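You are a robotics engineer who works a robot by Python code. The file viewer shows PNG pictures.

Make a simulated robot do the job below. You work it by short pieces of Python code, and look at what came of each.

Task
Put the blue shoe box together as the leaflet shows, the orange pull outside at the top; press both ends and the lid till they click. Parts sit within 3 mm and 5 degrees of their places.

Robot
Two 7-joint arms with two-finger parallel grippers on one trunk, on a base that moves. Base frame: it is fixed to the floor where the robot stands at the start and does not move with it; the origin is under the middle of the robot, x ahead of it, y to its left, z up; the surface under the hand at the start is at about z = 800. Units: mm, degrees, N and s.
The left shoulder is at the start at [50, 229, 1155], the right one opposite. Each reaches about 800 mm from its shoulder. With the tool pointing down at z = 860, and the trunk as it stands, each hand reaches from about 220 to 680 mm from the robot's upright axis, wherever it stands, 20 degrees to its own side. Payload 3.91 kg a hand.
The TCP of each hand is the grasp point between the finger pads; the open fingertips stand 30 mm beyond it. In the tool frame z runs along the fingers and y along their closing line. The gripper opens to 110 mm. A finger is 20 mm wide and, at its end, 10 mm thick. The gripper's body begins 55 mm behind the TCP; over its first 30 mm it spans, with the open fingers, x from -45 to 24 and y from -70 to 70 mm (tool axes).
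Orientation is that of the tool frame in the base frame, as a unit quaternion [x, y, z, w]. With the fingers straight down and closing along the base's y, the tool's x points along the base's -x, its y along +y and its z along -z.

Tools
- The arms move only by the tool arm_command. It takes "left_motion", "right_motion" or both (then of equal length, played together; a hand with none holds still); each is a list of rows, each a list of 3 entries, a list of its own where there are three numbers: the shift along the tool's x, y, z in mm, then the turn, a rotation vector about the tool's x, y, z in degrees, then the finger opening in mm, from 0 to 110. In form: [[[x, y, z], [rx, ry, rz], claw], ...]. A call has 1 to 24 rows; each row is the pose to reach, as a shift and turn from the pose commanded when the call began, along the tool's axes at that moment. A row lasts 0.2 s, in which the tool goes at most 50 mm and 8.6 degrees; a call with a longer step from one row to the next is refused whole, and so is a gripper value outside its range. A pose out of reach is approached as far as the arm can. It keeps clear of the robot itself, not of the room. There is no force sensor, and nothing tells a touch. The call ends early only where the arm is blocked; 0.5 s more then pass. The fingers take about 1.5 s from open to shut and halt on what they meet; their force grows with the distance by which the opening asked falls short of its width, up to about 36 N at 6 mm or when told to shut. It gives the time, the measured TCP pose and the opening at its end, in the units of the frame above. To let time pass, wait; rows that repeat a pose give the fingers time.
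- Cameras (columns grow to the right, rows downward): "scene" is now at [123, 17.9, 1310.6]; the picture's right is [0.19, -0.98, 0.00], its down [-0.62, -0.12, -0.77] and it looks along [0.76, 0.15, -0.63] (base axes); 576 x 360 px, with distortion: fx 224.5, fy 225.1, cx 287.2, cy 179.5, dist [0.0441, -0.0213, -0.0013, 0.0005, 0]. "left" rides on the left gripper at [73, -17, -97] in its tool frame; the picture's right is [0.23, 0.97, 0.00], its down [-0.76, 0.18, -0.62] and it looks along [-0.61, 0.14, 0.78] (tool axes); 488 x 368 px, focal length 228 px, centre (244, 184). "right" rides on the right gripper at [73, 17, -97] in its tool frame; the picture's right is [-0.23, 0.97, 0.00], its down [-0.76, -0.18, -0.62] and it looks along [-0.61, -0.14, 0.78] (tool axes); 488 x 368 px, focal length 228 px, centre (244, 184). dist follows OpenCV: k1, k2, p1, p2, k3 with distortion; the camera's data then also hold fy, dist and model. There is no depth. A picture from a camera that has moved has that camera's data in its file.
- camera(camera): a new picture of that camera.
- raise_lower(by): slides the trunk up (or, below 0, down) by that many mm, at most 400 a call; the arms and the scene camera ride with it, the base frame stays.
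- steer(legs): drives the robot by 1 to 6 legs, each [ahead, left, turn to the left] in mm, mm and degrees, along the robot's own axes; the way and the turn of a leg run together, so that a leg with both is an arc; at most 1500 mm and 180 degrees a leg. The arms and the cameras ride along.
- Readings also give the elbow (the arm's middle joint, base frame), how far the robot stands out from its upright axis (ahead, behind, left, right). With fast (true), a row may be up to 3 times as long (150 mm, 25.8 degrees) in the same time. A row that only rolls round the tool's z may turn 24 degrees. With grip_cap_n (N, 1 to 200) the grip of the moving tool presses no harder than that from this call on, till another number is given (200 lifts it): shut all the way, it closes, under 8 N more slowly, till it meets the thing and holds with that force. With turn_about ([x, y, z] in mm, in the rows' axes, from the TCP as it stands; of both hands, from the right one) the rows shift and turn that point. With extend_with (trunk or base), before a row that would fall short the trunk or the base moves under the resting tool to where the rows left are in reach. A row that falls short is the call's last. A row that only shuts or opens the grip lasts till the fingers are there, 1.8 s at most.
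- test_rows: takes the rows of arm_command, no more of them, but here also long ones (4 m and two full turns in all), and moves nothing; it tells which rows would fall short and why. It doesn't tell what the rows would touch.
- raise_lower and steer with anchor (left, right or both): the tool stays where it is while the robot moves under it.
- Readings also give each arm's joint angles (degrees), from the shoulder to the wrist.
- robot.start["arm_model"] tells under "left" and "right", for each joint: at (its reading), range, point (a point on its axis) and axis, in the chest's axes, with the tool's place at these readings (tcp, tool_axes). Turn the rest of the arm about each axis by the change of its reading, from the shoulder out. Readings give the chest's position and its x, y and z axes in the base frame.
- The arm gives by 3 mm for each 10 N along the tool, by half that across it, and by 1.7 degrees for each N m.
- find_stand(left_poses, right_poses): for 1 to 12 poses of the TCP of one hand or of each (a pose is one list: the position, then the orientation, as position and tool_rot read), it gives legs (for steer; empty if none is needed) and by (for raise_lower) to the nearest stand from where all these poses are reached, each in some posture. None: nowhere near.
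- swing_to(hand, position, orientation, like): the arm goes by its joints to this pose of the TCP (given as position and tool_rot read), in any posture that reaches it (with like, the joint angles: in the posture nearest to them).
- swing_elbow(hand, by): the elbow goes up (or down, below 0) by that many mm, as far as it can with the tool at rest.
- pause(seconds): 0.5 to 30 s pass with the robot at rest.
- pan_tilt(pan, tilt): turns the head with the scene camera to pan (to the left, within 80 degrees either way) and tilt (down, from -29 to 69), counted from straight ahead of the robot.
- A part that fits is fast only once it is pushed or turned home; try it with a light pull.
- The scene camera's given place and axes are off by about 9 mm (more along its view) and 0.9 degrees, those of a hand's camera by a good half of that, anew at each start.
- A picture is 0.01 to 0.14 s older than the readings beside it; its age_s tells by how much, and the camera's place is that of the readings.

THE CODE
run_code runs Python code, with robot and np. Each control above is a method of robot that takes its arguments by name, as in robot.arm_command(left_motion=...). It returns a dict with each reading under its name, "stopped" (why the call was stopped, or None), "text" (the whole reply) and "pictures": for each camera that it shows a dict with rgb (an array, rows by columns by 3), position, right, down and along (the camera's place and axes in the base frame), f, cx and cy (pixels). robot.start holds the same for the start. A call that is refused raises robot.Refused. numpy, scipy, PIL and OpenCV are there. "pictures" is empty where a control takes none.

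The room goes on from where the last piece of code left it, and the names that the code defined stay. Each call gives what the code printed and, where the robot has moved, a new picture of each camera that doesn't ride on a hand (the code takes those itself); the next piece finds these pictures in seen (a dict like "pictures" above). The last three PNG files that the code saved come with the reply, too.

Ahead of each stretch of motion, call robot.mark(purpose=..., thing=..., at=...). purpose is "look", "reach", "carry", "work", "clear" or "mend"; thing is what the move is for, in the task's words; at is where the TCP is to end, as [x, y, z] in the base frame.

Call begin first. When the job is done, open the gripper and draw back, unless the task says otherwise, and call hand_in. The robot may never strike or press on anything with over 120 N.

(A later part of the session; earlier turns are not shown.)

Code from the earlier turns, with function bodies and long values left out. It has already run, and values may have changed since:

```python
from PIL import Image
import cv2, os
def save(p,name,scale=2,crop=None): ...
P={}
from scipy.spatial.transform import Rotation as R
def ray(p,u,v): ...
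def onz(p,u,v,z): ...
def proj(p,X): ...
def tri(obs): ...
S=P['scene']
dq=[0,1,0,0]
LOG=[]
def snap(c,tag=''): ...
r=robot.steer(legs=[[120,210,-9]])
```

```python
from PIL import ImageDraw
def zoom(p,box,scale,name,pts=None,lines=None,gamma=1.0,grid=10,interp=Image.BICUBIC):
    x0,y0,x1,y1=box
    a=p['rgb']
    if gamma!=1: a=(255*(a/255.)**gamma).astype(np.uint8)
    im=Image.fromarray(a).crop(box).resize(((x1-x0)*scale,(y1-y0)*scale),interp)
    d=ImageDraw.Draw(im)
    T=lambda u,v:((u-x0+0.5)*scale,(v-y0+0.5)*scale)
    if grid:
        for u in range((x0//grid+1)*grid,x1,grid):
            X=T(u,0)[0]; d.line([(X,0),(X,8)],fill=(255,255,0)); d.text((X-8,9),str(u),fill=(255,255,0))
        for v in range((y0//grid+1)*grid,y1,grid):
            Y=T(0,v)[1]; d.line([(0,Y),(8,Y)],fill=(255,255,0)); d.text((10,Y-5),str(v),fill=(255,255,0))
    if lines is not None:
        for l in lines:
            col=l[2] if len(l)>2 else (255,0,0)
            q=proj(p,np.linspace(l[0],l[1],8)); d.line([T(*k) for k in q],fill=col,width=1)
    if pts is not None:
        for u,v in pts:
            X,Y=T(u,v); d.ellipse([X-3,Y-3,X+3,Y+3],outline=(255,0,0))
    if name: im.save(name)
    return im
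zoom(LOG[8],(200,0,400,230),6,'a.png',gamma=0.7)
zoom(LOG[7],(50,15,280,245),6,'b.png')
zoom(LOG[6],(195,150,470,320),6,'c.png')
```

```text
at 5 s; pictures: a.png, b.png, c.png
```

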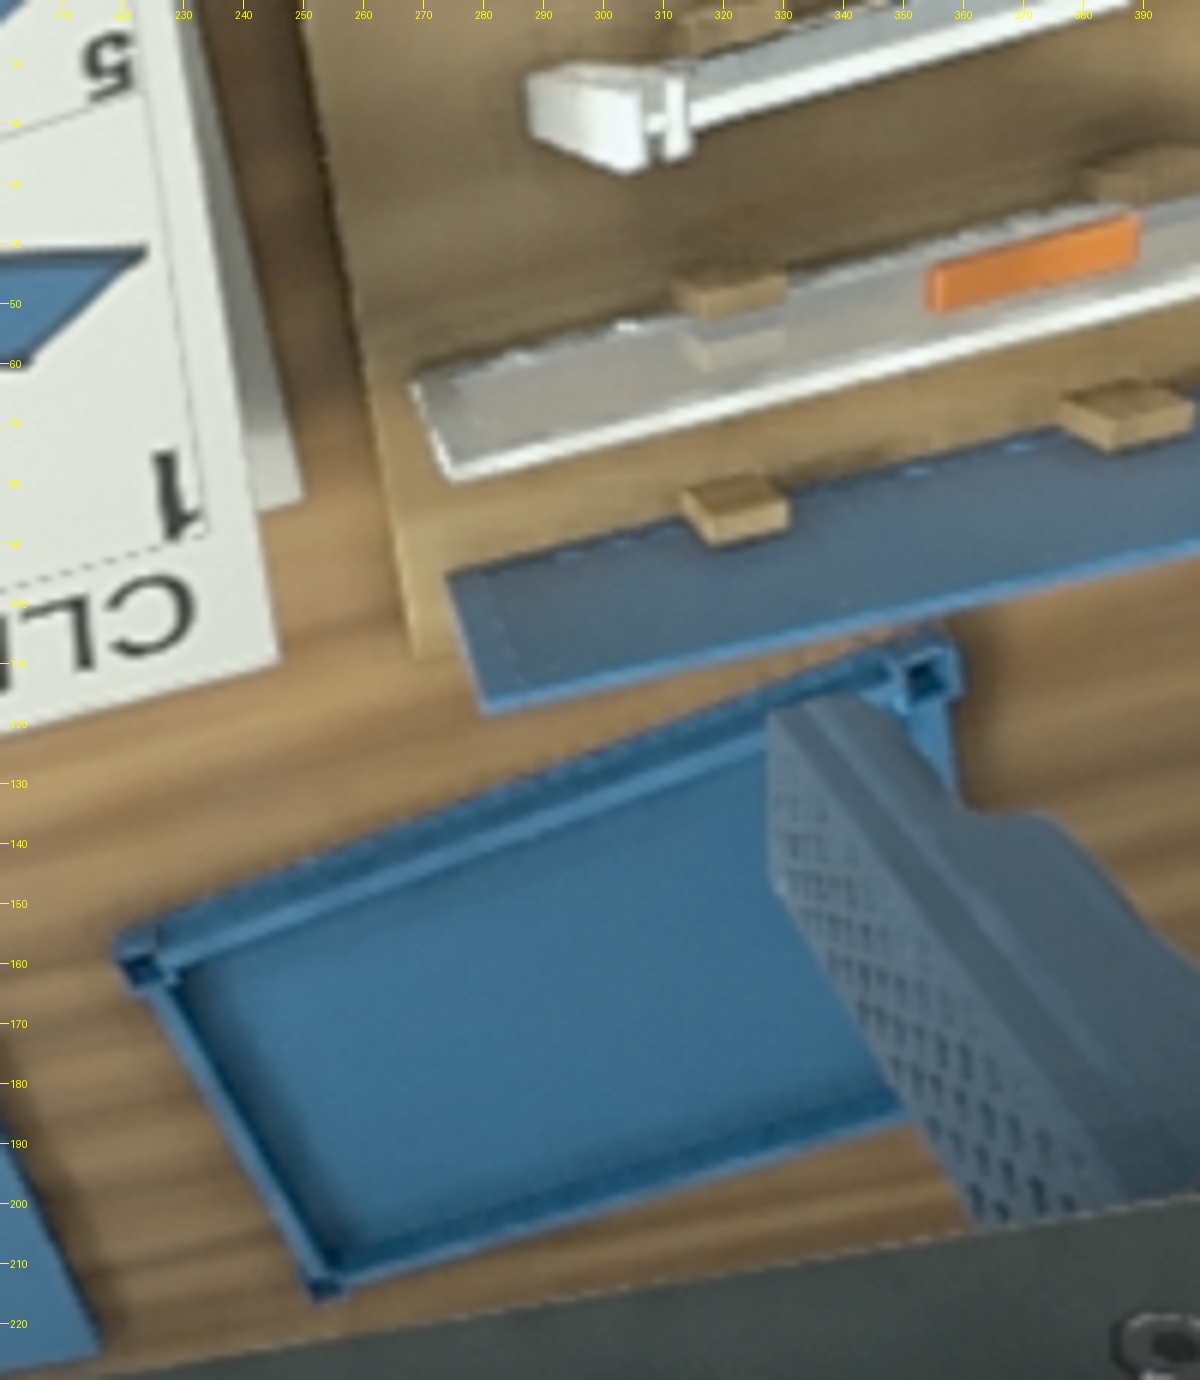

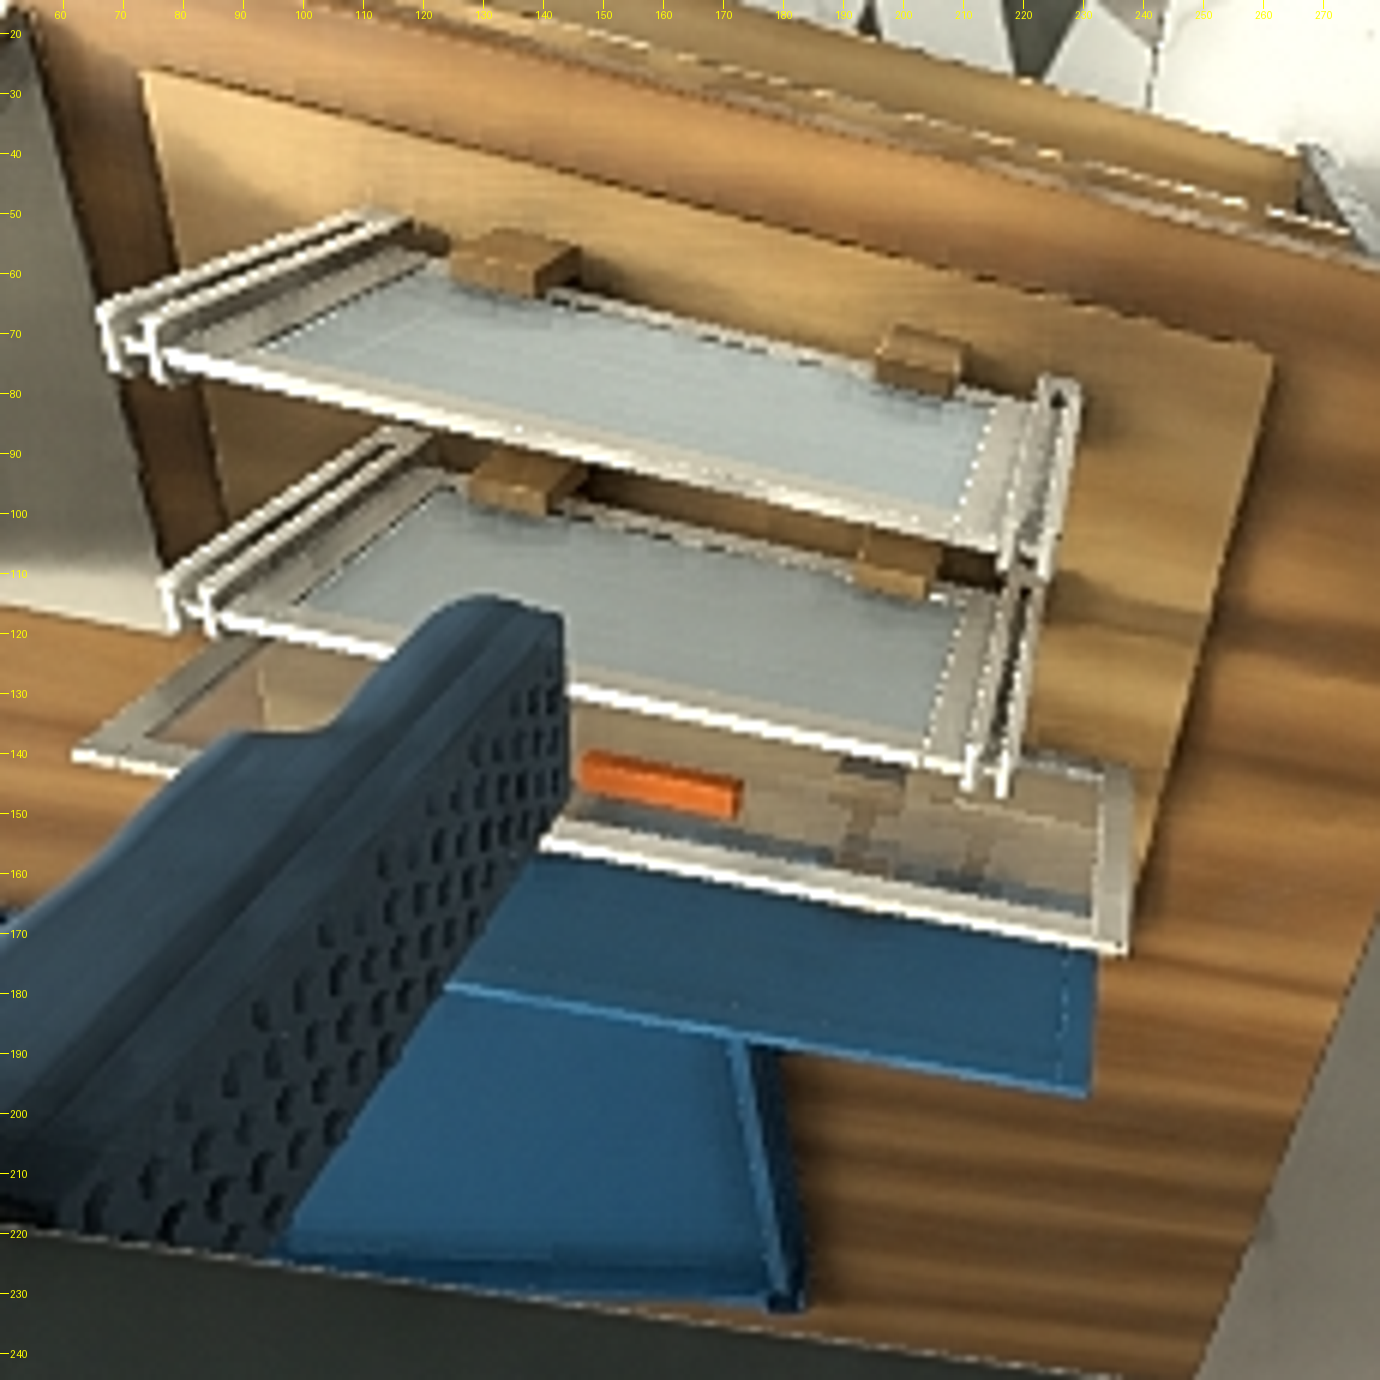

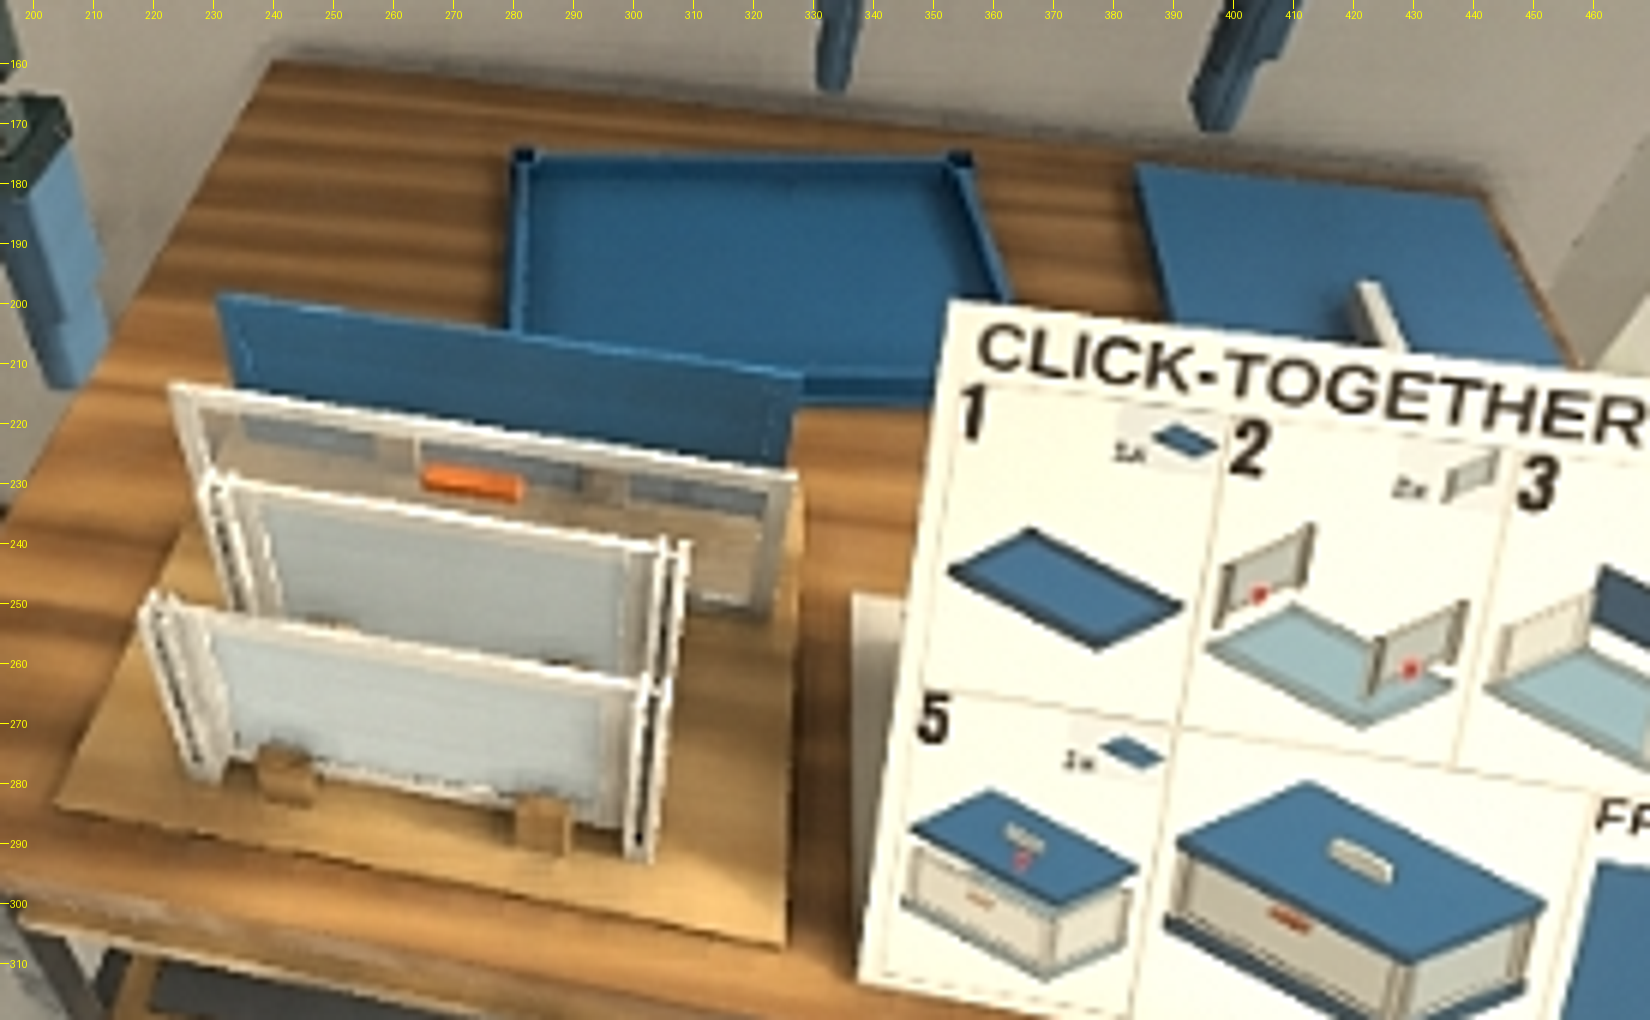

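```python
for i,p in enumerate(LOG): print(i,p['cam'],p['tag'],p['position'],np.round(p['along'],4).tolist())
zoom(LOG[3],(150,130,576,360),4,'a.png',grid=20)
zoom(LOG[4],(0,0,488,270),3,'b.png',grid=20)
zoom(LOG[5],(0,0,488,270),3,'c.png',grid=20)
```

```text
0 scene start [ 123.    17.9 1310.6] [0.7608, 0.1456, -0.6324]
1 left start [ 267.5  224.5 1162.3] [0.6077, 0.1419, -0.7814]
2 right start [ 426.5  -62.8 1174.2] [0.6069, -0.1415, -0.782]
3 scene raised [ 123.3   18.  1434.1] [0.7606, 0.1456, -0.6326]
4 left raised [ 267.4  223.6 1288.4] [0.6071, 0.1411, -0.7819]
5 right raised [ 427.   -62.4 1298.8] [0.6079, -0.1403, -0.7815]
6 scene near [ 257.6  192.4 1434.3] [0.7748, 0.0253, -0.6317]
7 left near [ 431.4  373.9 1289.1] [0.622, 0.0457, -0.7817]
8 right near [ 545.8   65.7 1299.5] [0.5784, -0.2344, -0.7813]
at 5 s; pictures: a.png, b.png, c.png
```

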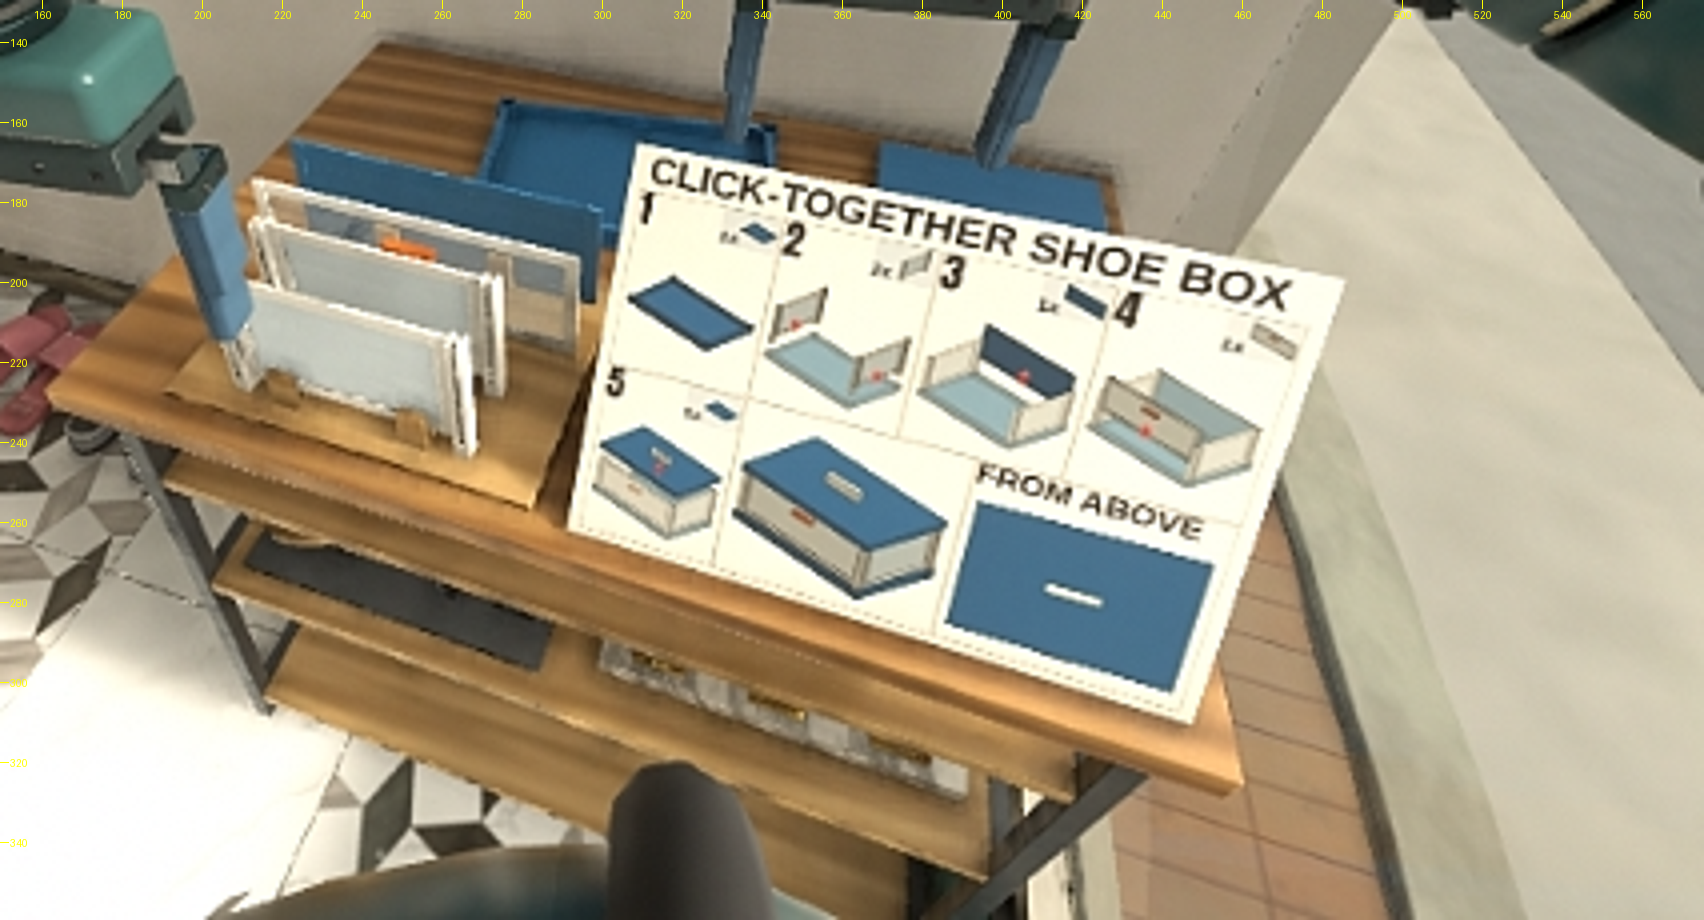

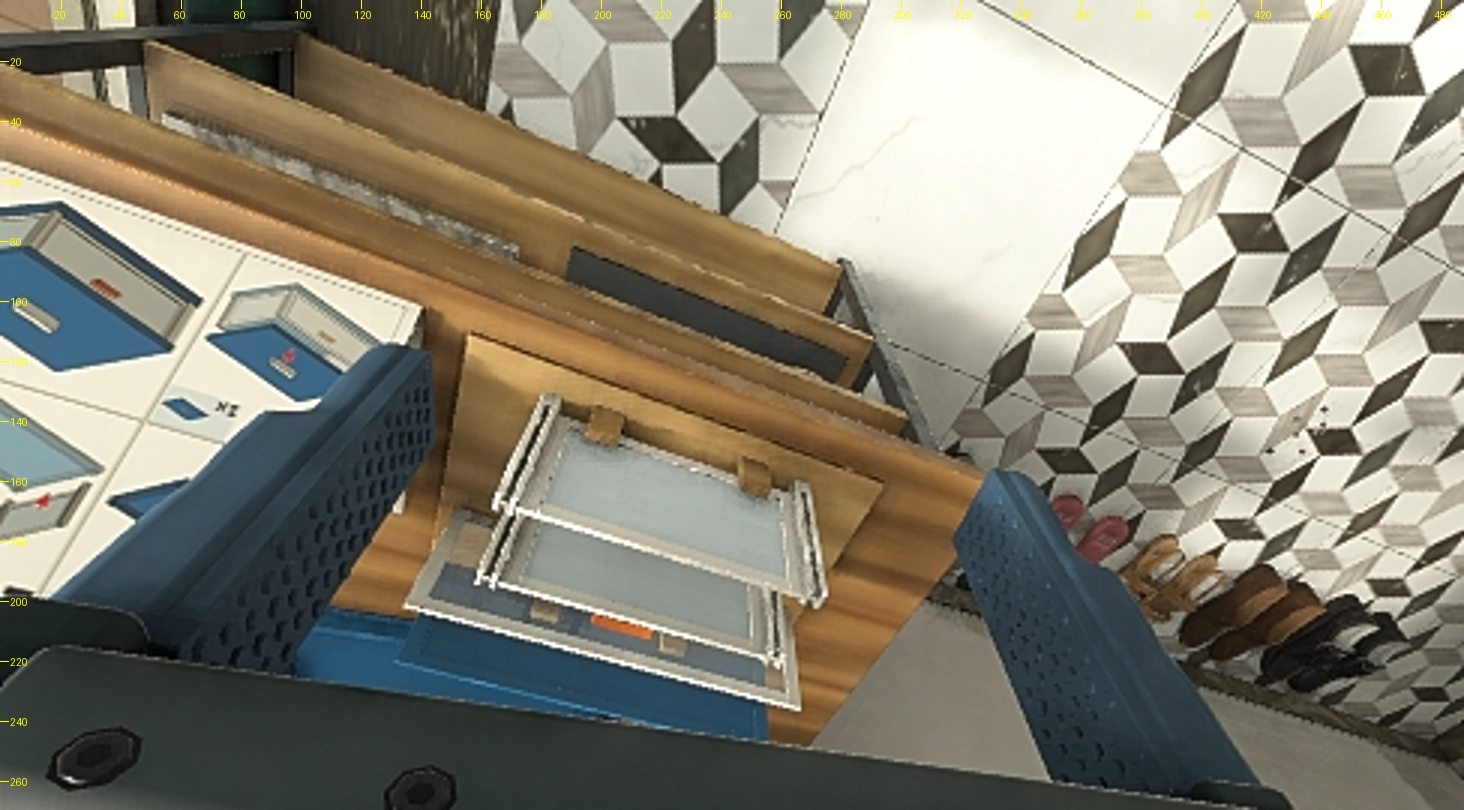

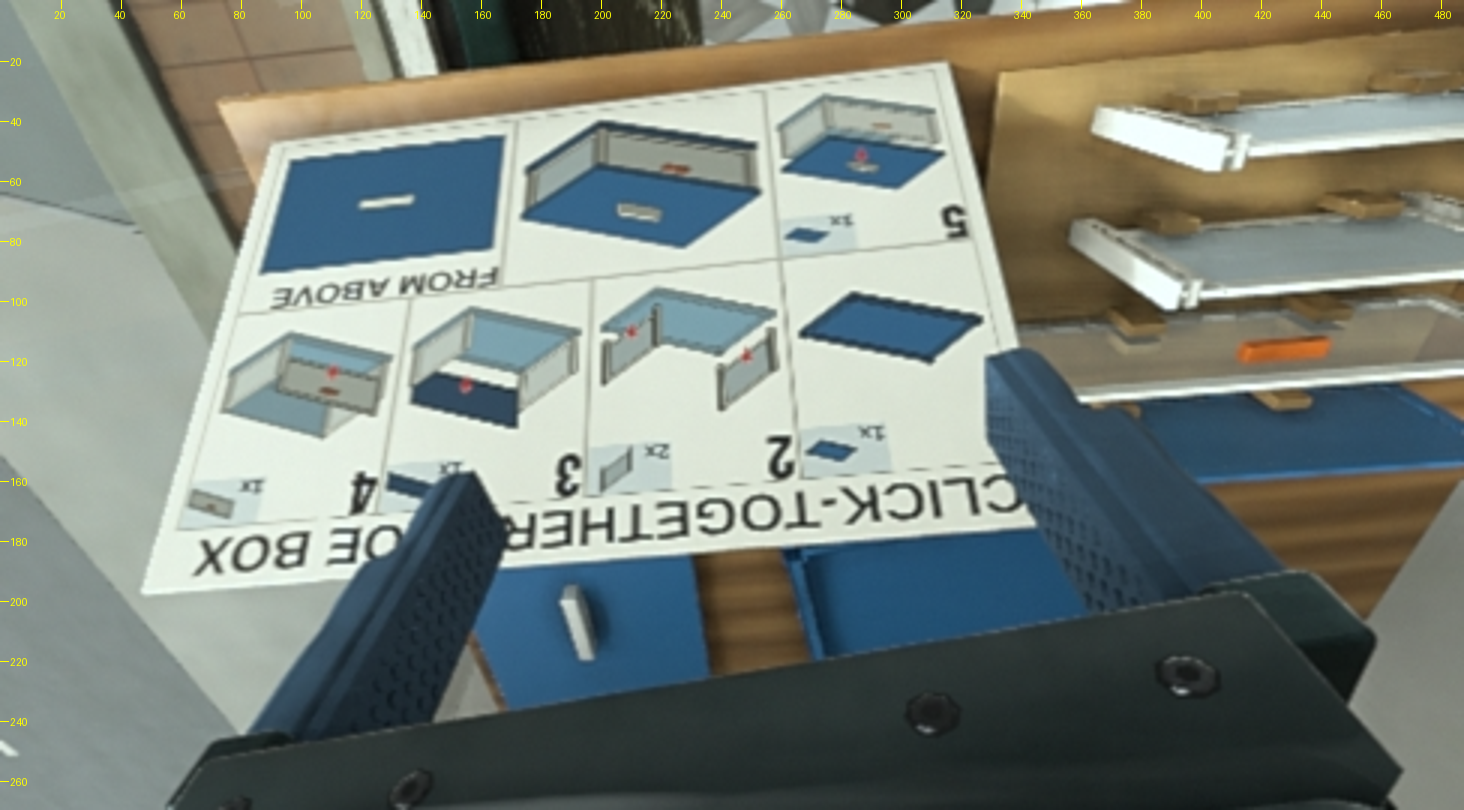

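```python
from scipy.optimize import least_squares
from scipy.sparse import lil_matrix
OBS={}
def ob(i,**k):
    for n,uv in k.items(): OBS.setdefault(n,{})[i]=tuple(uv)
h=lambda X,Y,s:(X/s-.5,Y/s-.5)
ob(6,shelfBL=(240.3,159.5),rackFL=(203.7,283.3),rackFR=(325.2,306.7),leafTL=(352.8,199.3),leafBL=(337.7,313),blueTL=(230.5,198.5),blueTR=(328.7,211.8),frontTL=(222.7,213.5),frontTR=(327.3,228.7),sFL=(281.7,175.2),sFR=(354.5,175.8),lidFL=(384,176.8),leafTR=h(1679,670,3),leafBR=h(1563,1037,3),shelfFL=h(496,868,3))
ob(7,rackFR=(73,26.3),rackFL=(261.5,73.2),frontTR=(61.5,140.3),frontTL=(237.5,172.7),blueTL=(231.2,196.7),sFL=(180.3,231.7),shelfFL=(316.5,70),leafBL=(50,15))
ob(8,leafTL=(246.3,109.8),frontTR=(274.2,78.7),blueTR=(280,117.7),sFR=(253.7,214.2),lidFL=(216.5,224.5),blueTL=(485.5,70.5))
ob(3,shelfBL=(245,140.2),shelfFL=(161,228),shelfFR=(460.5,324.5),rackFL=(190.7,227),rackFR=(282.2,255.7),leafTL=(308.7,165),leafTR=(486,199.5),leafBL=(291.5,261.5),leafBR=(447.2,310.5),blueTL=(222.5,164.7),blueTR=(300,182),frontTL=(212.5,174.2),frontTR=(294.2,193.5),sFL=(276,155),sFR=(341.7,161.7),lidFL=(369.2,165.5))
ob(4,rackFR=(155.5,111.2),rackFL=(293.8,160.8),leafBL=(140.8,101.8),frontTR=(133.8,201.5),frontTL=(266.5,235.5),blueTR=(131.5,219.5))
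ob(5,shelfFR=(72.2,33.5),leafBR=(89.5,47.2),leafBL=(315.2,20.2),leafTR=(46.5,197.5),rackFR=(332.8,23.8))
ob(0,leafBL=h(878,712,3),leafBR=h(1422,866,3),leafTL=h(937,376,3),leafTR=h(1565,466,3),shelfBL=h(727,360,3),shelfFL=h(445,603,3),shelfFR=h(1465,915,3),rackFL=h(541,610,3),rackFR=h(850,693,3))
ob(2,leafBL=h(675,51,2),leafBR=h(90,120,2),shelfFR=h(42,85,2),rackFR=h(722,61,2))
ob(1,rackFL=h(610,387,2))
CAMS=['scene','left','right']
MNT={c:np.zeros(6) for c in CAMS}; PERT={}
def Rn(p):
    M=np.stack([p['right'],p['down'],p['along']],1).astype(float); U,_,V=np.linalg.svd(M); return U@V
def corr(p,m,e=np.zeros(6)):
    R0=Rn(p); q=dict(p)
    q['position']=np.array(p['position'],float)+R0@m[:3]+e[:3]
    M=R.from_rotvec(np.radians(e[3:])).as_matrix()@R0@R.from_rotvec(np.radians(m[3:])).as_matrix()
    q['right'],q['down'],q['along']=M.T
    return q
def C(i):
    if i<0: i+=len(LOG)
    return corr(LOG[i],MNT[LOG[i]['cam']],PERT.get(i,np.zeros(6)))
def proj(p,X):
    X=np.atleast_2d(np.array(X,float))-p['position']
    z=X@p['along']; x=X@p['right']/z; y=X@p['down']/z
    if 'dist' in p:
        k1,k2,p1,p2,k3=p['dist']; r2=x*x+y*y; g=1+k1*r2+k2*r2*r2+k3*r2**3
        x,y=x*g+2*p1*x*y+p2*(r2+2*x*x), y*g+p1*(r2+2*y*y)+2*p2*x*y
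    return np.stack([x*p['f']+p['cx'],y*p.get('fy',p['f'])+p['cy']],1)
PTS={}
def BA(extra=None,sig=lambda n:0.6 if n[0]!='_' else 0.35,pp=(0.7,0.08)):
    names=[n for n in OBS if len(OBS[n])>=2]
    ims=sorted({i for n in names for i in OBS[n]})
    X0=np.array([tri([(C(i),*uv) for i,uv in OBS[n].items()])[0] for n in names])
    per={i:([k for k,n in enumerate(names) if i in OBS[n]]) for i in ims}
    uv={i:np.array([OBS[names[k]][i] for k in per[i]]) for i in ims}
    sg={i:np.array([sig(names[k]) for k in per[i]])[:,None] for i in ims}
    zf=np.array([k for k,n in enumerate(names) if n.startswith('_f')],int)
    x0=np.concatenate([MNT[c] for c in CAMS]+[PERT.get(i,np.zeros(6)) for i in ims]+[X0.ravel()])
    o=18+6*len(ims)
    ms=np.array([5,5,8,.6,.6,.6]+[3,3,4,.35,.35,.35]*2); ps=np.tile([pp[0]]*3+[pp[1]]*3,len(ims))
    def f(x,det=False):
        X=x[o:].reshape(-1,3); res=[]; D={}
        for j,i in enumerate(ims):
            c=CAMS.index(LOG[i]['cam'])
            r=proj(corr(LOG[i],x[6*c:6*c+6],x[18+6*j:24+6*j]),X[per[i]])-uv[i]; D[i]=r
            r=r/sg[i]; r=r/(1+(r*r).sum(1,keepdims=True)/6)**.25
            res.append(r.ravel())
        if det: return D
        res+= [x[:18]/ms,x[18:o]/ps,X[zf,2]/2.]
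        if extra: res.append(extra({c:x[6*k:6*k+6] for k,c in enumerate(CAMS)},{i:x[18+6*j:24+6*j] for j,i in enumerate(ims)}))
        return np.concatenate(res)
    n=len(f(x0)); Sp=lil_matrix((n,len(x0)),dtype=int); row=0
    for j,i in enumerate(ims):
        c=CAMS.index(LOG[i]['cam'])
        for k in per[i]:
            Sp[row:row+2,6*c:6*c+6]=1;Sp[row:row+2,18+6*j:24+6*j]=1;Sp[row:row+2,o+3*k:o+3*k+3]=1;row+=2
    for k in range(o): Sp[row,k]=1; row+=1
    for k in zf: Sp[row,o+3*k+2]=1; row+=1
    Sp[row:,:o]=1
    from scipy.optimize._numdiff import approx_derivative,group_columns
    from scipy.sparse.linalg import spsolve
    from scipy.sparse import identity
    Sp=Sp.tocsr(); g=group_columns(Sp); x=x0
    for it in range(8):
        r=f(x); J=approx_derivative(f,x,method='2-point',abs_step=1e-4,f0=r,sparsity=(Sp,g))
        H=(J.T@J).tocsc()+1e-8*identity(len(x)); dx=-spsolve(H,J.T@r); x=x+dx
        if np.abs(dx[:o]).max()<5e-3: break
    E=np.zeros((len(x),18));E[:18]=np.eye(18); sd=np.sqrt(np.diag(spsolve(H,E)[:18]))
    for k,c in enumerate(CAMS): MNT[c]=x[6*k:6*k+6]; print(c,np.round(MNT[c],2).tolist(),'sd',np.round(sd[6*k:6*k+6],2).tolist())
    for j,i in enumerate(ims): PERT[i]=x[18+6*j:24+6*j]
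    for k,nm in enumerate(names): PTS[nm]=x[o+3*k:o+3*k+3]
    D=f(x,True); ERR={}
    for i in ims:
        e=np.linalg.norm(D[i],axis=1); print(i,len(e),'med %.2f max %.2f'%(np.median(e),e.max()),names[per[i][e.argmax()]],np.round(PERT[i],2).tolist())
        for k,ee in zip(per[i],e): ERR[(names[k],i)]=ee
    return ERR
ERR=BA()
for n in PTS: print(n,PTS[n])
```

```text
scene [10.11, 4.89, -11.8, -0.63, 0.51, 0.05] sd [2.89, 2.82, 3.08, 0.23, 0.22, 0.2]
left [1.87, -0.08, 4.74, -0.19, 0.29, 0.07] sd [2.5, 2.39, 2.83, 0.25, 0.26, 0.2]
right [1.89, 1.39, -3.61, 0.17, -0.2, 0.07] sd [2.22, 2.2, 2.74, 0.24, 0.24, 0.23]
0 9 med 0.52 max 1.75 shelfFL [-0.03, -0.11, -0.01, -0.0, -0.0, -0.01]
1 1 med 0.27 max 0.27 rackFL [0.13, 0.03, 0.11, 0.01, -0.02, -0.0]
2 4 med 0.25 max 0.34 leafBL [0.47, 0.25, 0.31, 0.02, -0.04, 0.03]
3 16 med 0.30 max 0.91 shelfFL [-0.12, -0.17, 0.02, -0.01, -0.01, -0.04]
4 6 med 0.31 max 0.53 leafBL [-0.24, 0.09, -0.04, 0.0, 0.03, 0.02]
5 5 med 0.24 max 0.32 leafBL [-0.23, -0.17, -0.01, -0.02, 0.03, -0.03]
6 15 med 0.17 max 0.53 frontTR [0.06, 0.06, -0.04, 0.01, 0.02, 0.04]
7 8 med 0.20 max 0.62 leafBL [0.18, -0.02, -0.19, 0.0, -0.02, -0.01]
8 6 med 0.16 max 0.71 blueTL [-0.22, 0.06, -0.17, 0.01, 0.02, -0.01]
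shelfBL [1163.9  436.8  795. ]
rackFL [540.8 420.2 806.6]
rackFR [490.3  86.4 807.5]
leafTL [ 628.7   36.1 1062.3]
leafBL [477.   55.5 807.7]
blueTL [756.4 374.7 927.8]
blueTR [710.3  66.1 926.4]
frontTL [694.1 384.7 926.8]
frontTR [646.2  76.3 928.9]
sFL [1008.5  222.5  824.6]
sFR [1016.   -94.1  822.6]
lidFL [1020.  -221.8  816.7]
leafTR [ 571.7 -383.6 1061.2]
leafBR [ 421.5 -361.4  802.2]
shelfFL [528.5 526.5 799.5]
shelfFR [ 394.5 -383.8  794.8]
at 5 s; pictures: none, as the robot has not moved
```

```python
def gray(p): return cv2.cvtColor(p['rgb'],cv2.COLOR_RGB2GRAY).astype(np.float32)
def warp(p,O,U,V,nu,nv,col=False):
    a,b=np.meshgrid(np.arange(nu),np.arange(nv))
    X=O+a.reshape(-1,1)*U+b.reshape(-1,1)*V
    q=proj(p,X).reshape(nv,nu,2).astype(np.float32)
    z=((X-p['position'])@p['along']).reshape(nv,nu)
    xx=np.linalg.norm(X-p['position'],axis=1).reshape(nv,nu)
    H,W=p['rgb'].shape[:2]
    ok=(z>0.45*xx)&(q[...,0]>2)&(q[...,0]<W-3)&(q[...,1]>2)&(q[...,1]<H-3)
    im=cv2.remap(p['rgb'] if col else gray(p),q[...,0],q[...,1],cv2.INTER_CUBIC)
    im[~ok]=0
    return im,ok
def planematch(pref,ref,others,O,U,V,nu,nv,hw=14,sr=6,thr=0.9,nmax=120,md=14,blur=1.2):
    W={i:warp(C(i),O,U,V,nu,nv) for i in [ref]+others}
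    W={i:(cv2.GaussianBlur(a,(0,0),blur),cv2.erode(k.astype(np.uint8),np.ones((2*hw+2*sr+1,)*2),borderValue=0)) for i,(a,k) in W.items()}
    cs=cv2.goodFeaturesToTrack(W[ref][0],nmax,0.03,md,mask=W[ref][1],blockSize=9); cnt={i:0 for i in others}
    if cs is None: return
    for k,(a,b) in enumerate(cs[:,0].astype(int)):
        T=W[ref][0][b-hw:b+hw+1,a-hw:a+hw+1]; o={ref:tuple(proj(C(ref),O+a*U+b*V)[0])}
        for i in others:
            if not W[i][1][b,a]: continue
            m=cv2.matchTemplate(W[i][0][b-hw-sr:b+hw+sr+1,a-hw-sr:a+hw+sr+1],T,cv2.TM_CCOEFF_NORMED)
            y,x=np.unravel_index(m.argmax(),m.shape)
            if m.max()<thr or min(x,y)==0 or max(x,y)==2*sr: continue
            g=np.array([m[y,x+1]-m[y,x-1],m[y+1,x]-m[y-1,x]])/2
            hxy=(m[y+1,x+1]+m[y-1,x-1]-m[y+1,x-1]-m[y-1,x+1])/4
            Hs=np.array([[m[y,x+1]+m[y,x-1]-2*m[y,x],hxy],[hxy,m[y+1,x]+m[y-1,x]-2*m[y,x]]])
            if np.linalg.eigvalsh(Hs).max()>-0.004: continue
            d=-np.linalg.solve(Hs,g)
            if np.abs(d).max()>1: continue
            o[i]=tuple(proj(C(i),O+(a+x-sr+d[0])*U+(b+y-sr+d[1])*V)[0]); cnt[i]+=1
        if len(o)>1: OBS['%s_%d_%d'%(pref,ref,k)]=o
    print(pref,ref,cnt)
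def leafplane():
    O=PTS['leafTL'];U=PTS['leafTR']-O;V=PTS['leafBL']-O
    return O-U*.08-V*.1,U/424,V/297,500,360
def floorplane(): return np.array([-200,-300,0.]),np.array([4.,0,0]),np.array([0,4.,0]),360,600
def dense():
    for n in [n for n in OBS if n[0]=='_']: del OBS[n]
    planematch('_l',5,[0,1,2,3,4,6,7,8],*leafplane(),hw=14,nmax=90,blur=1.8)
    planematch('_f',4,[0,1,2,3,5,6,7,8],*floorplane(),hw=14,nmax=150)
dense(); ERR=BA(); dense(); ERR=BA()
for n in PTS:
    if n[0]!='_': print(n,PTS[n])
```

```text
_l 5 {0: 66, 1: 1, 2: 47, 3: 78, 4: 9, 6: 77, 7: 1, 8: 55}
_f 4 {0: 86, 1: 91, 2: 0, 3: 89, 5: 0, 6: 45, 7: 53, 8: 0}
scene [10.24, 2.87, -11.95, -0.87, 0.54, 0.15] sd [2.16, 1.95, 2.8, 0.14, 0.16, 0.13]
left [2.51, -2.01, 5.68, -0.26, 0.31, 0.24] sd [2.04, 1.96, 2.57, 0.14, 0.15, 0.14]
right [0.89, 1.92, -3.36, 0.47, -0.33, 0.2] sd [1.85, 1.81, 2.45, 0.16, 0.15, 0.14]
0 161 med 0.09 max 1.83 shelfFL [-0.12, -0.08, -0.0, 0.0, 0.01, -0.01]
1 93 med 0.11 max 4.96 _f_4_112 [0.11, 0.33, 0.15, 0.02, 0.05, -0.03]
2 51 med 0.07 max 0.72 leafBL [0.4, -0.05, -0.04, 0.01, -0.01, 0.04]
3 183 med 0.08 max 1.01 shelfFL [0.1, -0.24, 0.18, -0.01, 0.02, -0.01]
4 122 med 0.10 max 2.64 _f_4_120 [-0.4, 0.06, -0.37, 0.03, 0.01, 0.01]
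5 83 med 0.08 max 0.50 rackFR [0.12, -0.34, -0.05, -0.02, 0.03, -0.06]
6 137 med 0.10 max 2.04 _f_4_112 [-0.03, 0.11, -0.17, -0.01, -0.01, 0.02]
7 62 med 0.12 max 0.71 _f_4_126 [0.24, -0.3, 0.02, -0.04, -0.06, 0.02]
8 61 med 0.07 max 0.36 frontTR [-0.42, 0.51, 0.24, 0.0, 0.01, 0.0]
_l 5 {0: 67, 1: 1, 2: 46, 3: 78, 4: 8, 6: 77, 7: 1, 8: 55}
_f 4 {0: 89, 1: 93, 2: 0, 3: 93, 5: 0, 6: 48, 7: 56, 8: 0}
scene [10.3, 2.89, -11.99, -0.88, 0.52, 0.17] sd [2.16, 1.94, 2.81, 0.14, 0.16, 0.13]
left [2.54, -1.98, 5.63, -0.25, 0.33, 0.26] sd [2.04, 1.96, 2.57, 0.14, 0.15, 0.14]
right [0.84, 1.8, -3.23, 0.47, -0.32, 0.22] sd [1.85, 1.81, 2.46, 0.16, 0.15, 0.14]
0 165 med 0.08 max 1.84 shelfFL [-0.13, -0.04, -0.03, 0.0, 0.01, -0.01]
1 95 med 0.12 max 4.93 _f_4_114 [0.1, 0.31, 0.15, 0.03, 0.05, -0.03]
2 50 med 0.07 max 0.71 leafBL [0.41, -0.02, -0.05, 0.02, -0.01, 0.04]
3 187 med 0.08 max 1.00 shelfFL [0.1, -0.28, 0.17, -0.01, 0.02, -0.01]
4 124 med 0.11 max 2.61 _f_4_123 [-0.39, 0.07, -0.33, 0.03, 0.01, 0.01]
5 83 med 0.08 max 0.49 rackFR [0.14, -0.38, -0.04, -0.01, 0.03, -0.07]
6 140 med 0.10 max 2.04 _f_4_114 [-0.02, 0.1, -0.13, -0.01, -0.01, 0.02]
7 65 med 0.11 max 2.57 _f_4_61 [0.24, -0.28, -0.02, -0.04, -0.06, 0.02]
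8 61 med 0.08 max 0.39 frontTR [-0.45, 0.52, 0.23, -0.0, 0.0, 0.01]
shelfBL [1166.3  436.8  790.4]
rackFL [540.8 421.5 804.6]
rackFR [489.7  86.6 803.8]
leafTL [ 627.4   35.6 1062.2]
leafBL [476.3  55.6 804.3]
blueTL [757.  375.1 925.5]
blueTR [709.8  65.8 923.8]
frontTL [694.7 385.3 924.7]
frontTR [645.6  76.2 926.2]
sFL [1010.6  222.   820.9]
sFR [1012.1  -94.7  821.9]
lidFL [1014.9 -221.7  816.6]
leafTR [ 568.8 -382.3 1061.9]
leafBR [ 418.6 -360.6  803.7]
shelfFL [528.6 527.7 798.2]
shelfFR [ 391.7 -382.9  796.3]
at 5 s; pictures: none, as the robot has not moved
```

```python
for n,uv in dict(sNL=(353.7,112.5),sNR=(223,160.8),sFR=(253.7,214.2)).items(): print(n,onz(C(8),*uv,821))
print('handle far top',tri([(C(5),*h(586,659,3)),(C(6),195+1368/6-.5,150+283/6-.5),(C(8),*h(490,624,3))]))
print('handle near top',onz(C(5),*h(571,598,3),845))
# ends
e=lambda X,Y:(50+X/6-.5,15+Y/6-.5); s=lambda X,Y:(195+X/6-.5,150+Y/6-.5)
print('end1 R web',tri([(C(7),*e(130,346)),(C(5),*h(1230,155,3)),(C(4),*h(505,503,3))]))
print('end1 L web',tri([(C(7),*e(1025,550)),(C(6),*s(160,605)),(C(4),*h(812,598,3))]))
print('end2 R web',tri([(C(7),*e(190,607)),(C(5),*h(1186,295,3)),(C(8),200+655/6-.5,122/6-.5),(C(4),*h(486,578,3))]))
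print('end2 L web',tri([(C(7),*e(985,771)),(C(6),*s(218,482)),(C(4),*h(775,660,3))]))
print('end1 R foot',tri([(C(7),*e(388,214)),(C(6),*s(638,862)),(C(4),*h(551,396,3))]))
print('pull',tri([(C(7),*e(660,785)),(C(6),*s(472,484)),(C(5),*h(1284,349,3)),(C(8),200+1035/6-.5,262/6-.5)]))
def top(i,z,x0,x1,y0,y1,res=0.5):
    im,_=warp(C(i),np.array([x1,y1,z],float),np.array([0,-res,0]),np.array([-res,0,0]),int((y1-y0)/res),int((x1-x0)/res),col=True); return im
Image.fromarray(np.vstack([top(8,821,680,1060,-450,280),top(6,821,680,1060,-450,280)])).save('a.png')
```

```text
sNL [803.9 215.8 821. ]
sNR [806.9 -98.5 821. ]
sFR [1012.7  -95.4  821. ]
handle far top (array([ 873.9, -317.5,  838.6]), [1.3, 1.6, 1.1])
handle near top [ 790.7 -299.8  845. ]
end1 R web (array([527.6, 147.9, 942.2]), [0.4, 0.6, 0.6])
end1 L web (array([560. , 351.9, 942.2]), [0.2, 0.3, 0.3])
end2 R web (array([590.3, 138. , 942.6]), [0.4, 0.4, 0.2, 0.4])
end2 L web (array([621.2, 341.7, 945.2]), [0.2, 0.9, 0.8])
end1 R foot (array([521. , 149.1, 808. ]), [0.5, 0.7, 1.0])
pull (array([663.4, 231.7, 891.3]), [0.5, 0.3, 0.4, 0.4])
at 5 s; pictures: a.png
```

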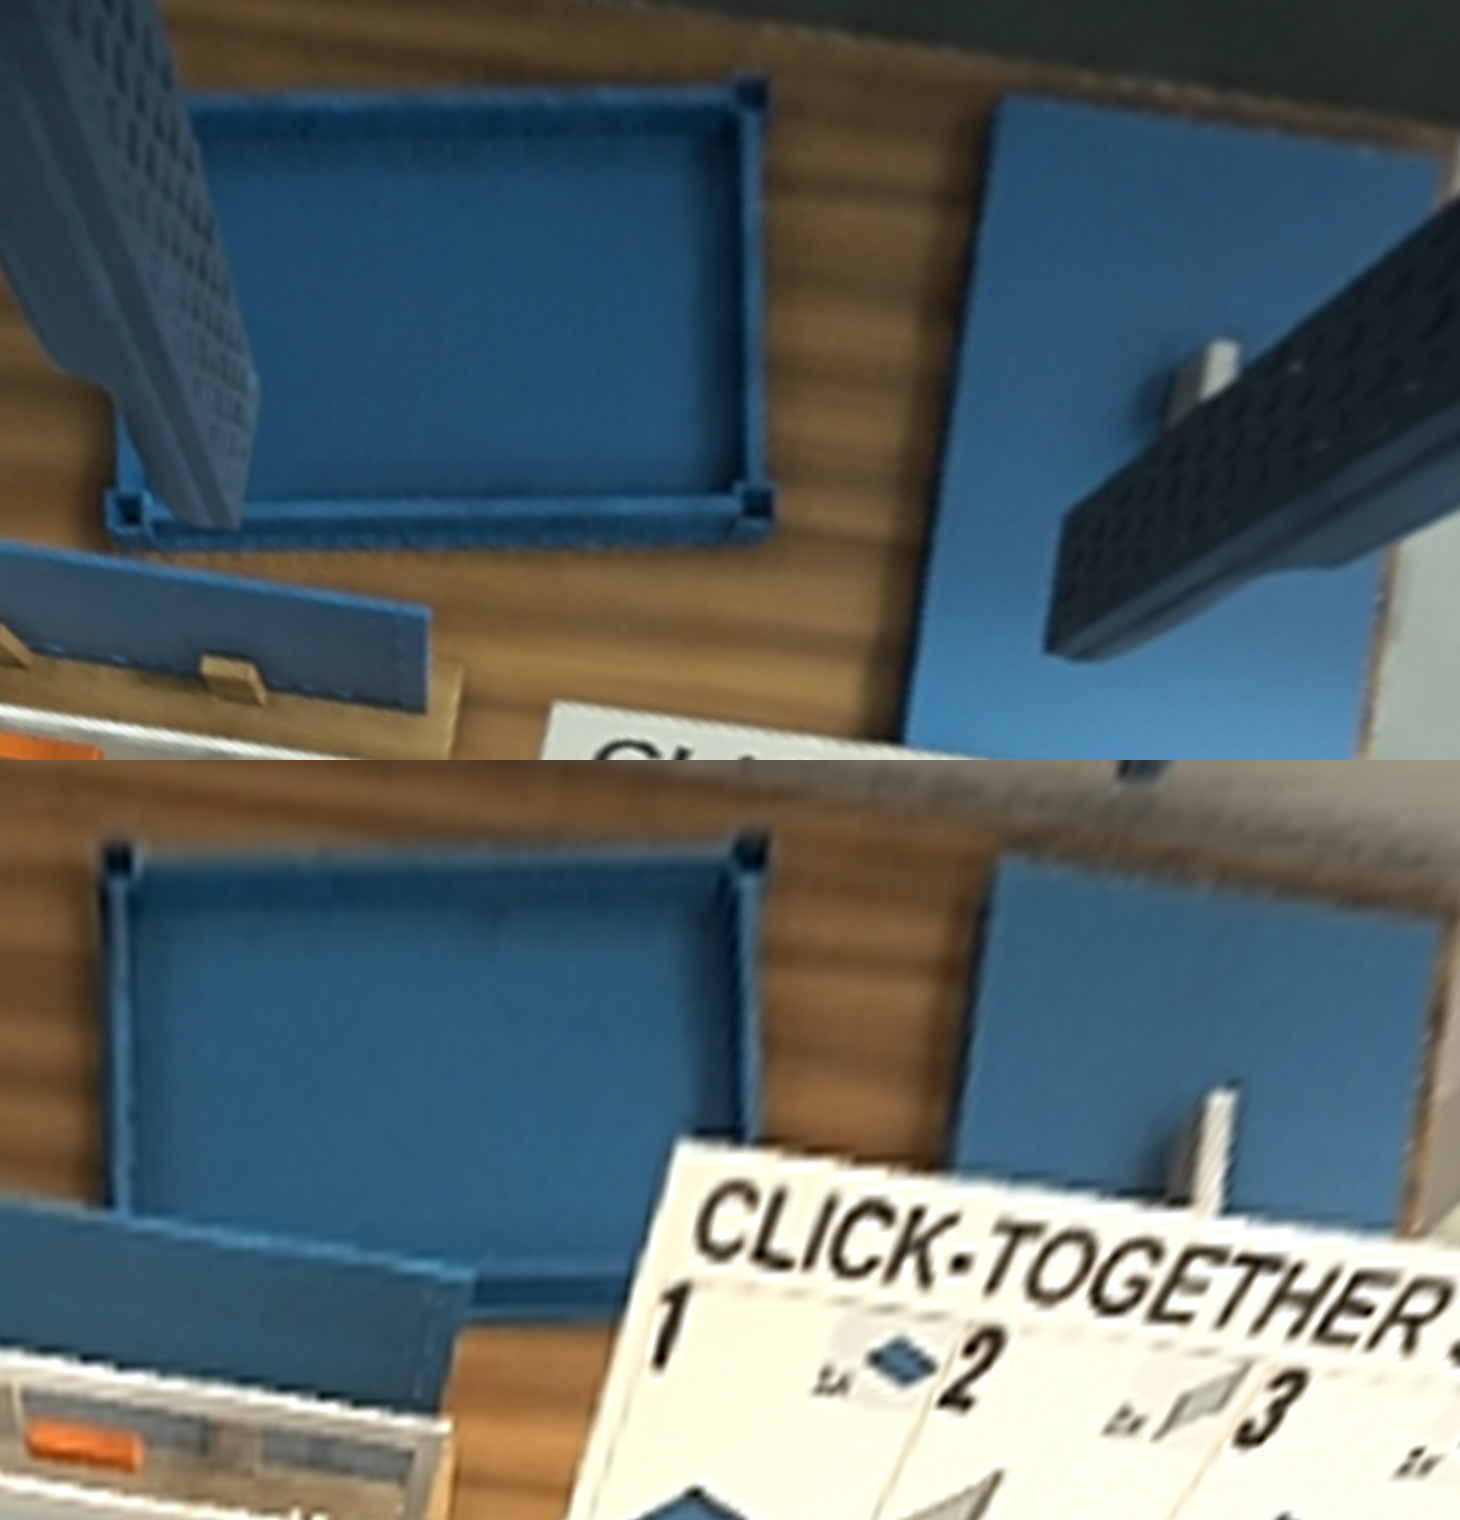

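```python
def Rdown(yaw,tilt=0,roll=0):
    # yaw 0: tool x along -x, y along +y; tilt>0 leans the fingers forward (toward tool -x) about tool y
    return R.from_euler('z',yaw,degrees=True)*R.from_quat([0,1,0,0])*R.from_euler('y',-tilt,degrees=True)*R.from_euler('x',roll,degrees=True)
def pose(p,Rm): return [float(v) for v in p]+[float(v) for v in Rm.as_quat()]
print(Rdown(0,30).as_matrix())
for nm,ps in dict(back=[pose([1011,63,z],Rdown(-90)) for z in (930,1055)],back2=[pose([1011,63,z],Rdown(90)) for z in (930,1055)],backoff=[pose([1011,120,z],Rdown(-90,20)) for z in (930,1055)],
   b990=[pose([990,63,z],Rdown(-90)) for z in (930,1055)],b970=[pose([970,63,z],Rdown(-90)) for z in (930,1055)],b1030=[pose([1030,63,z],Rdown(-90)) for z in (930,1055)],
   endR=[pose([910,-97,z],Rdown(0)) for z in (930,980)],endL=[pose([907,219,z],Rdown(0)) for z in (930,980)],lid=[pose([840,-312,830],Rdown(-9))]).items():
    print(nm,'L',robot.find_stand(left_poses=ps)['text'].replace('\n',' '),'| R',robot.find_stand(right_poses=ps)['text'].replace('\n',' '))
```

```text
[[-0.9  0.   0.5]
 [ 0.   1.   0. ]
 [-0.5  0.  -0.9]]
back L legs: None by: None | R legs: None by: None
back2 L legs: None by: None | R legs: None by: None
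backoff L legs: None by: None | R legs: None by: None
b990 L legs: None by: None | R legs: None by: None
b970 L legs: None by: None | R legs: None by: None
b1030 L legs: None by: None | R legs: None by: None
endR L legs: None by: None | R legs: None by: None
endL L legs: [[0.0, 0.0, -60.0]] by: -100.0 | R legs: [[0.0, 150.0, 0.0], [0.0, 0.0, 60.0]] by: -100.0
lid L legs: [[0.0, -225.0, 0.0], [0.0, 0.0, -90.0]] by: -200.0 | R legs: [[0.0, -225.0, 0.0], [0.0, 0.0, 60.0]] by: -200.0
at 5 s; pictures: scene
```

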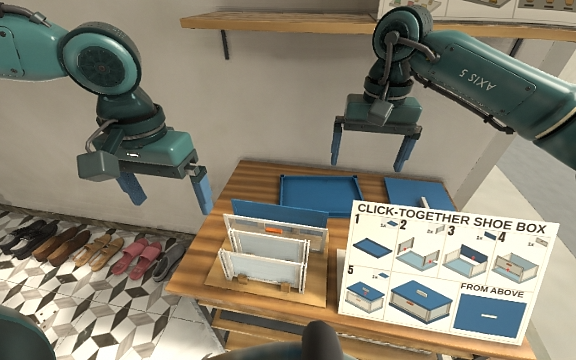

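```python
AM=robot.start['arm_model']
def FK(hand,q):
    m=AM[hand]; Rm=np.eye(3); t=np.zeros(3); pts=[];axs=[]
    for k in range(7):
        a=np.array(m['axis'][k]);a=a/np.linalg.norm(a);p=np.array(m['point'][k])
        pts.append(Rm@p+t);axs.append(Rm@a)
        Rk=R.from_rotvec(a*np.radians(q[k]-m['at'][k])).as_matrix()
        t=t+Rm@(p-Rk@p); Rm=Rm@Rk
    return Rm@np.array(m['tcp'])+t, Rm@np.array(m['tool_axes']).T, np.array(pts),np.array(axs)
for j4 in (2,10,15,20,25,30,60,144):
    q=list(AM['right']['at']);q[3]=j4;_,_,pts,_=FK('right',q);print(j4,np.linalg.norm(pts[5]-pts[1]).round(1),end='; ')
print()
N_=np.array([.9889,-.1487,0]);T_=np.array([.1487,.9889,0]);O_=np.array([528.6,527.7,0])
st=lambda X:np.array([(np.array(X)-O_)@N_,(np.array(X)-O_)@T_,X[2]])
W=lambda s,t,z=0:O_+s*N_+t*T_+np.array([0,0,z])
def IK(hand,chest,hd,p,Rm,q0,el=None,it=80):
    Rc=R.from_euler('z',hd,degrees=True).as_matrix(); pt=Rc.T@(np.array(p)-chest); Rt=Rc.T@Rm.as_matrix()
    lim=np.array(AM[hand]['range']);q=np.array(q0,float)
    for i in range(it):
        x,M,pts,axs=FK(hand,q); e=np.r_[pt-x,200*R.from_matrix(Rt@M.T).as_rotvec()]
        if np.linalg.norm(e)<.2: break
        J=np.vstack([np.cross(axs,x-pts).T,200*axs.T]); dq=np.degrees(J.T@np.linalg.solve(J@J.T+100*np.eye(6),e))
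        q=np.clip(q+dq*min(1,20/np.abs(dq).max()),lim[:,0]+1,lim[:,1]-1)
    return q,np.linalg.norm(e),pts@Rc.T+chest
# wall shelf
print('wall shelf corner',tri([(C(6),*h(541,57,3))]*1+[(C(6),*h(541,57,3))]) if 0 else '')
def onplane(p,u,v,P0,n):
    o,d=ray(p,u,v); return o+d*((P0-o)@n)/(d@n)
print('bracket foot',st(onplane(C(6),*h(680,178,3),W(650,0),N_)),'shelf back top left',st(onplane(C(6),*h(655,36,3),W(650,0),N_)))
zs=onplane(C(6),*h(655,36,3),W(650,0),N_)[2]
print('front top left',st(onz(C(6),*h(541,57,3),zs)))
zoom(LOG[3],(100,0,576,100),3,'a.png',grid=20)
Image.fromarray(np.hstack([top(i,0,-400,1400,-1300,1300,4) for i in (0,4)])).save('b.png')
```

```text
2 610.5; 10 611.1; 15 609.9; 20 607.6; 25 604.1; 30 599.5; 60 548.2; 144 226.7; 
wall shelf corner 
bracket foot [ 650.    -2.1 1237.8] shelf back top left [ 650.     0.9 1375.3]
front top left [ 425.8    8.1 1375.3]
at 5 s; pictures: a.png, b.png
```

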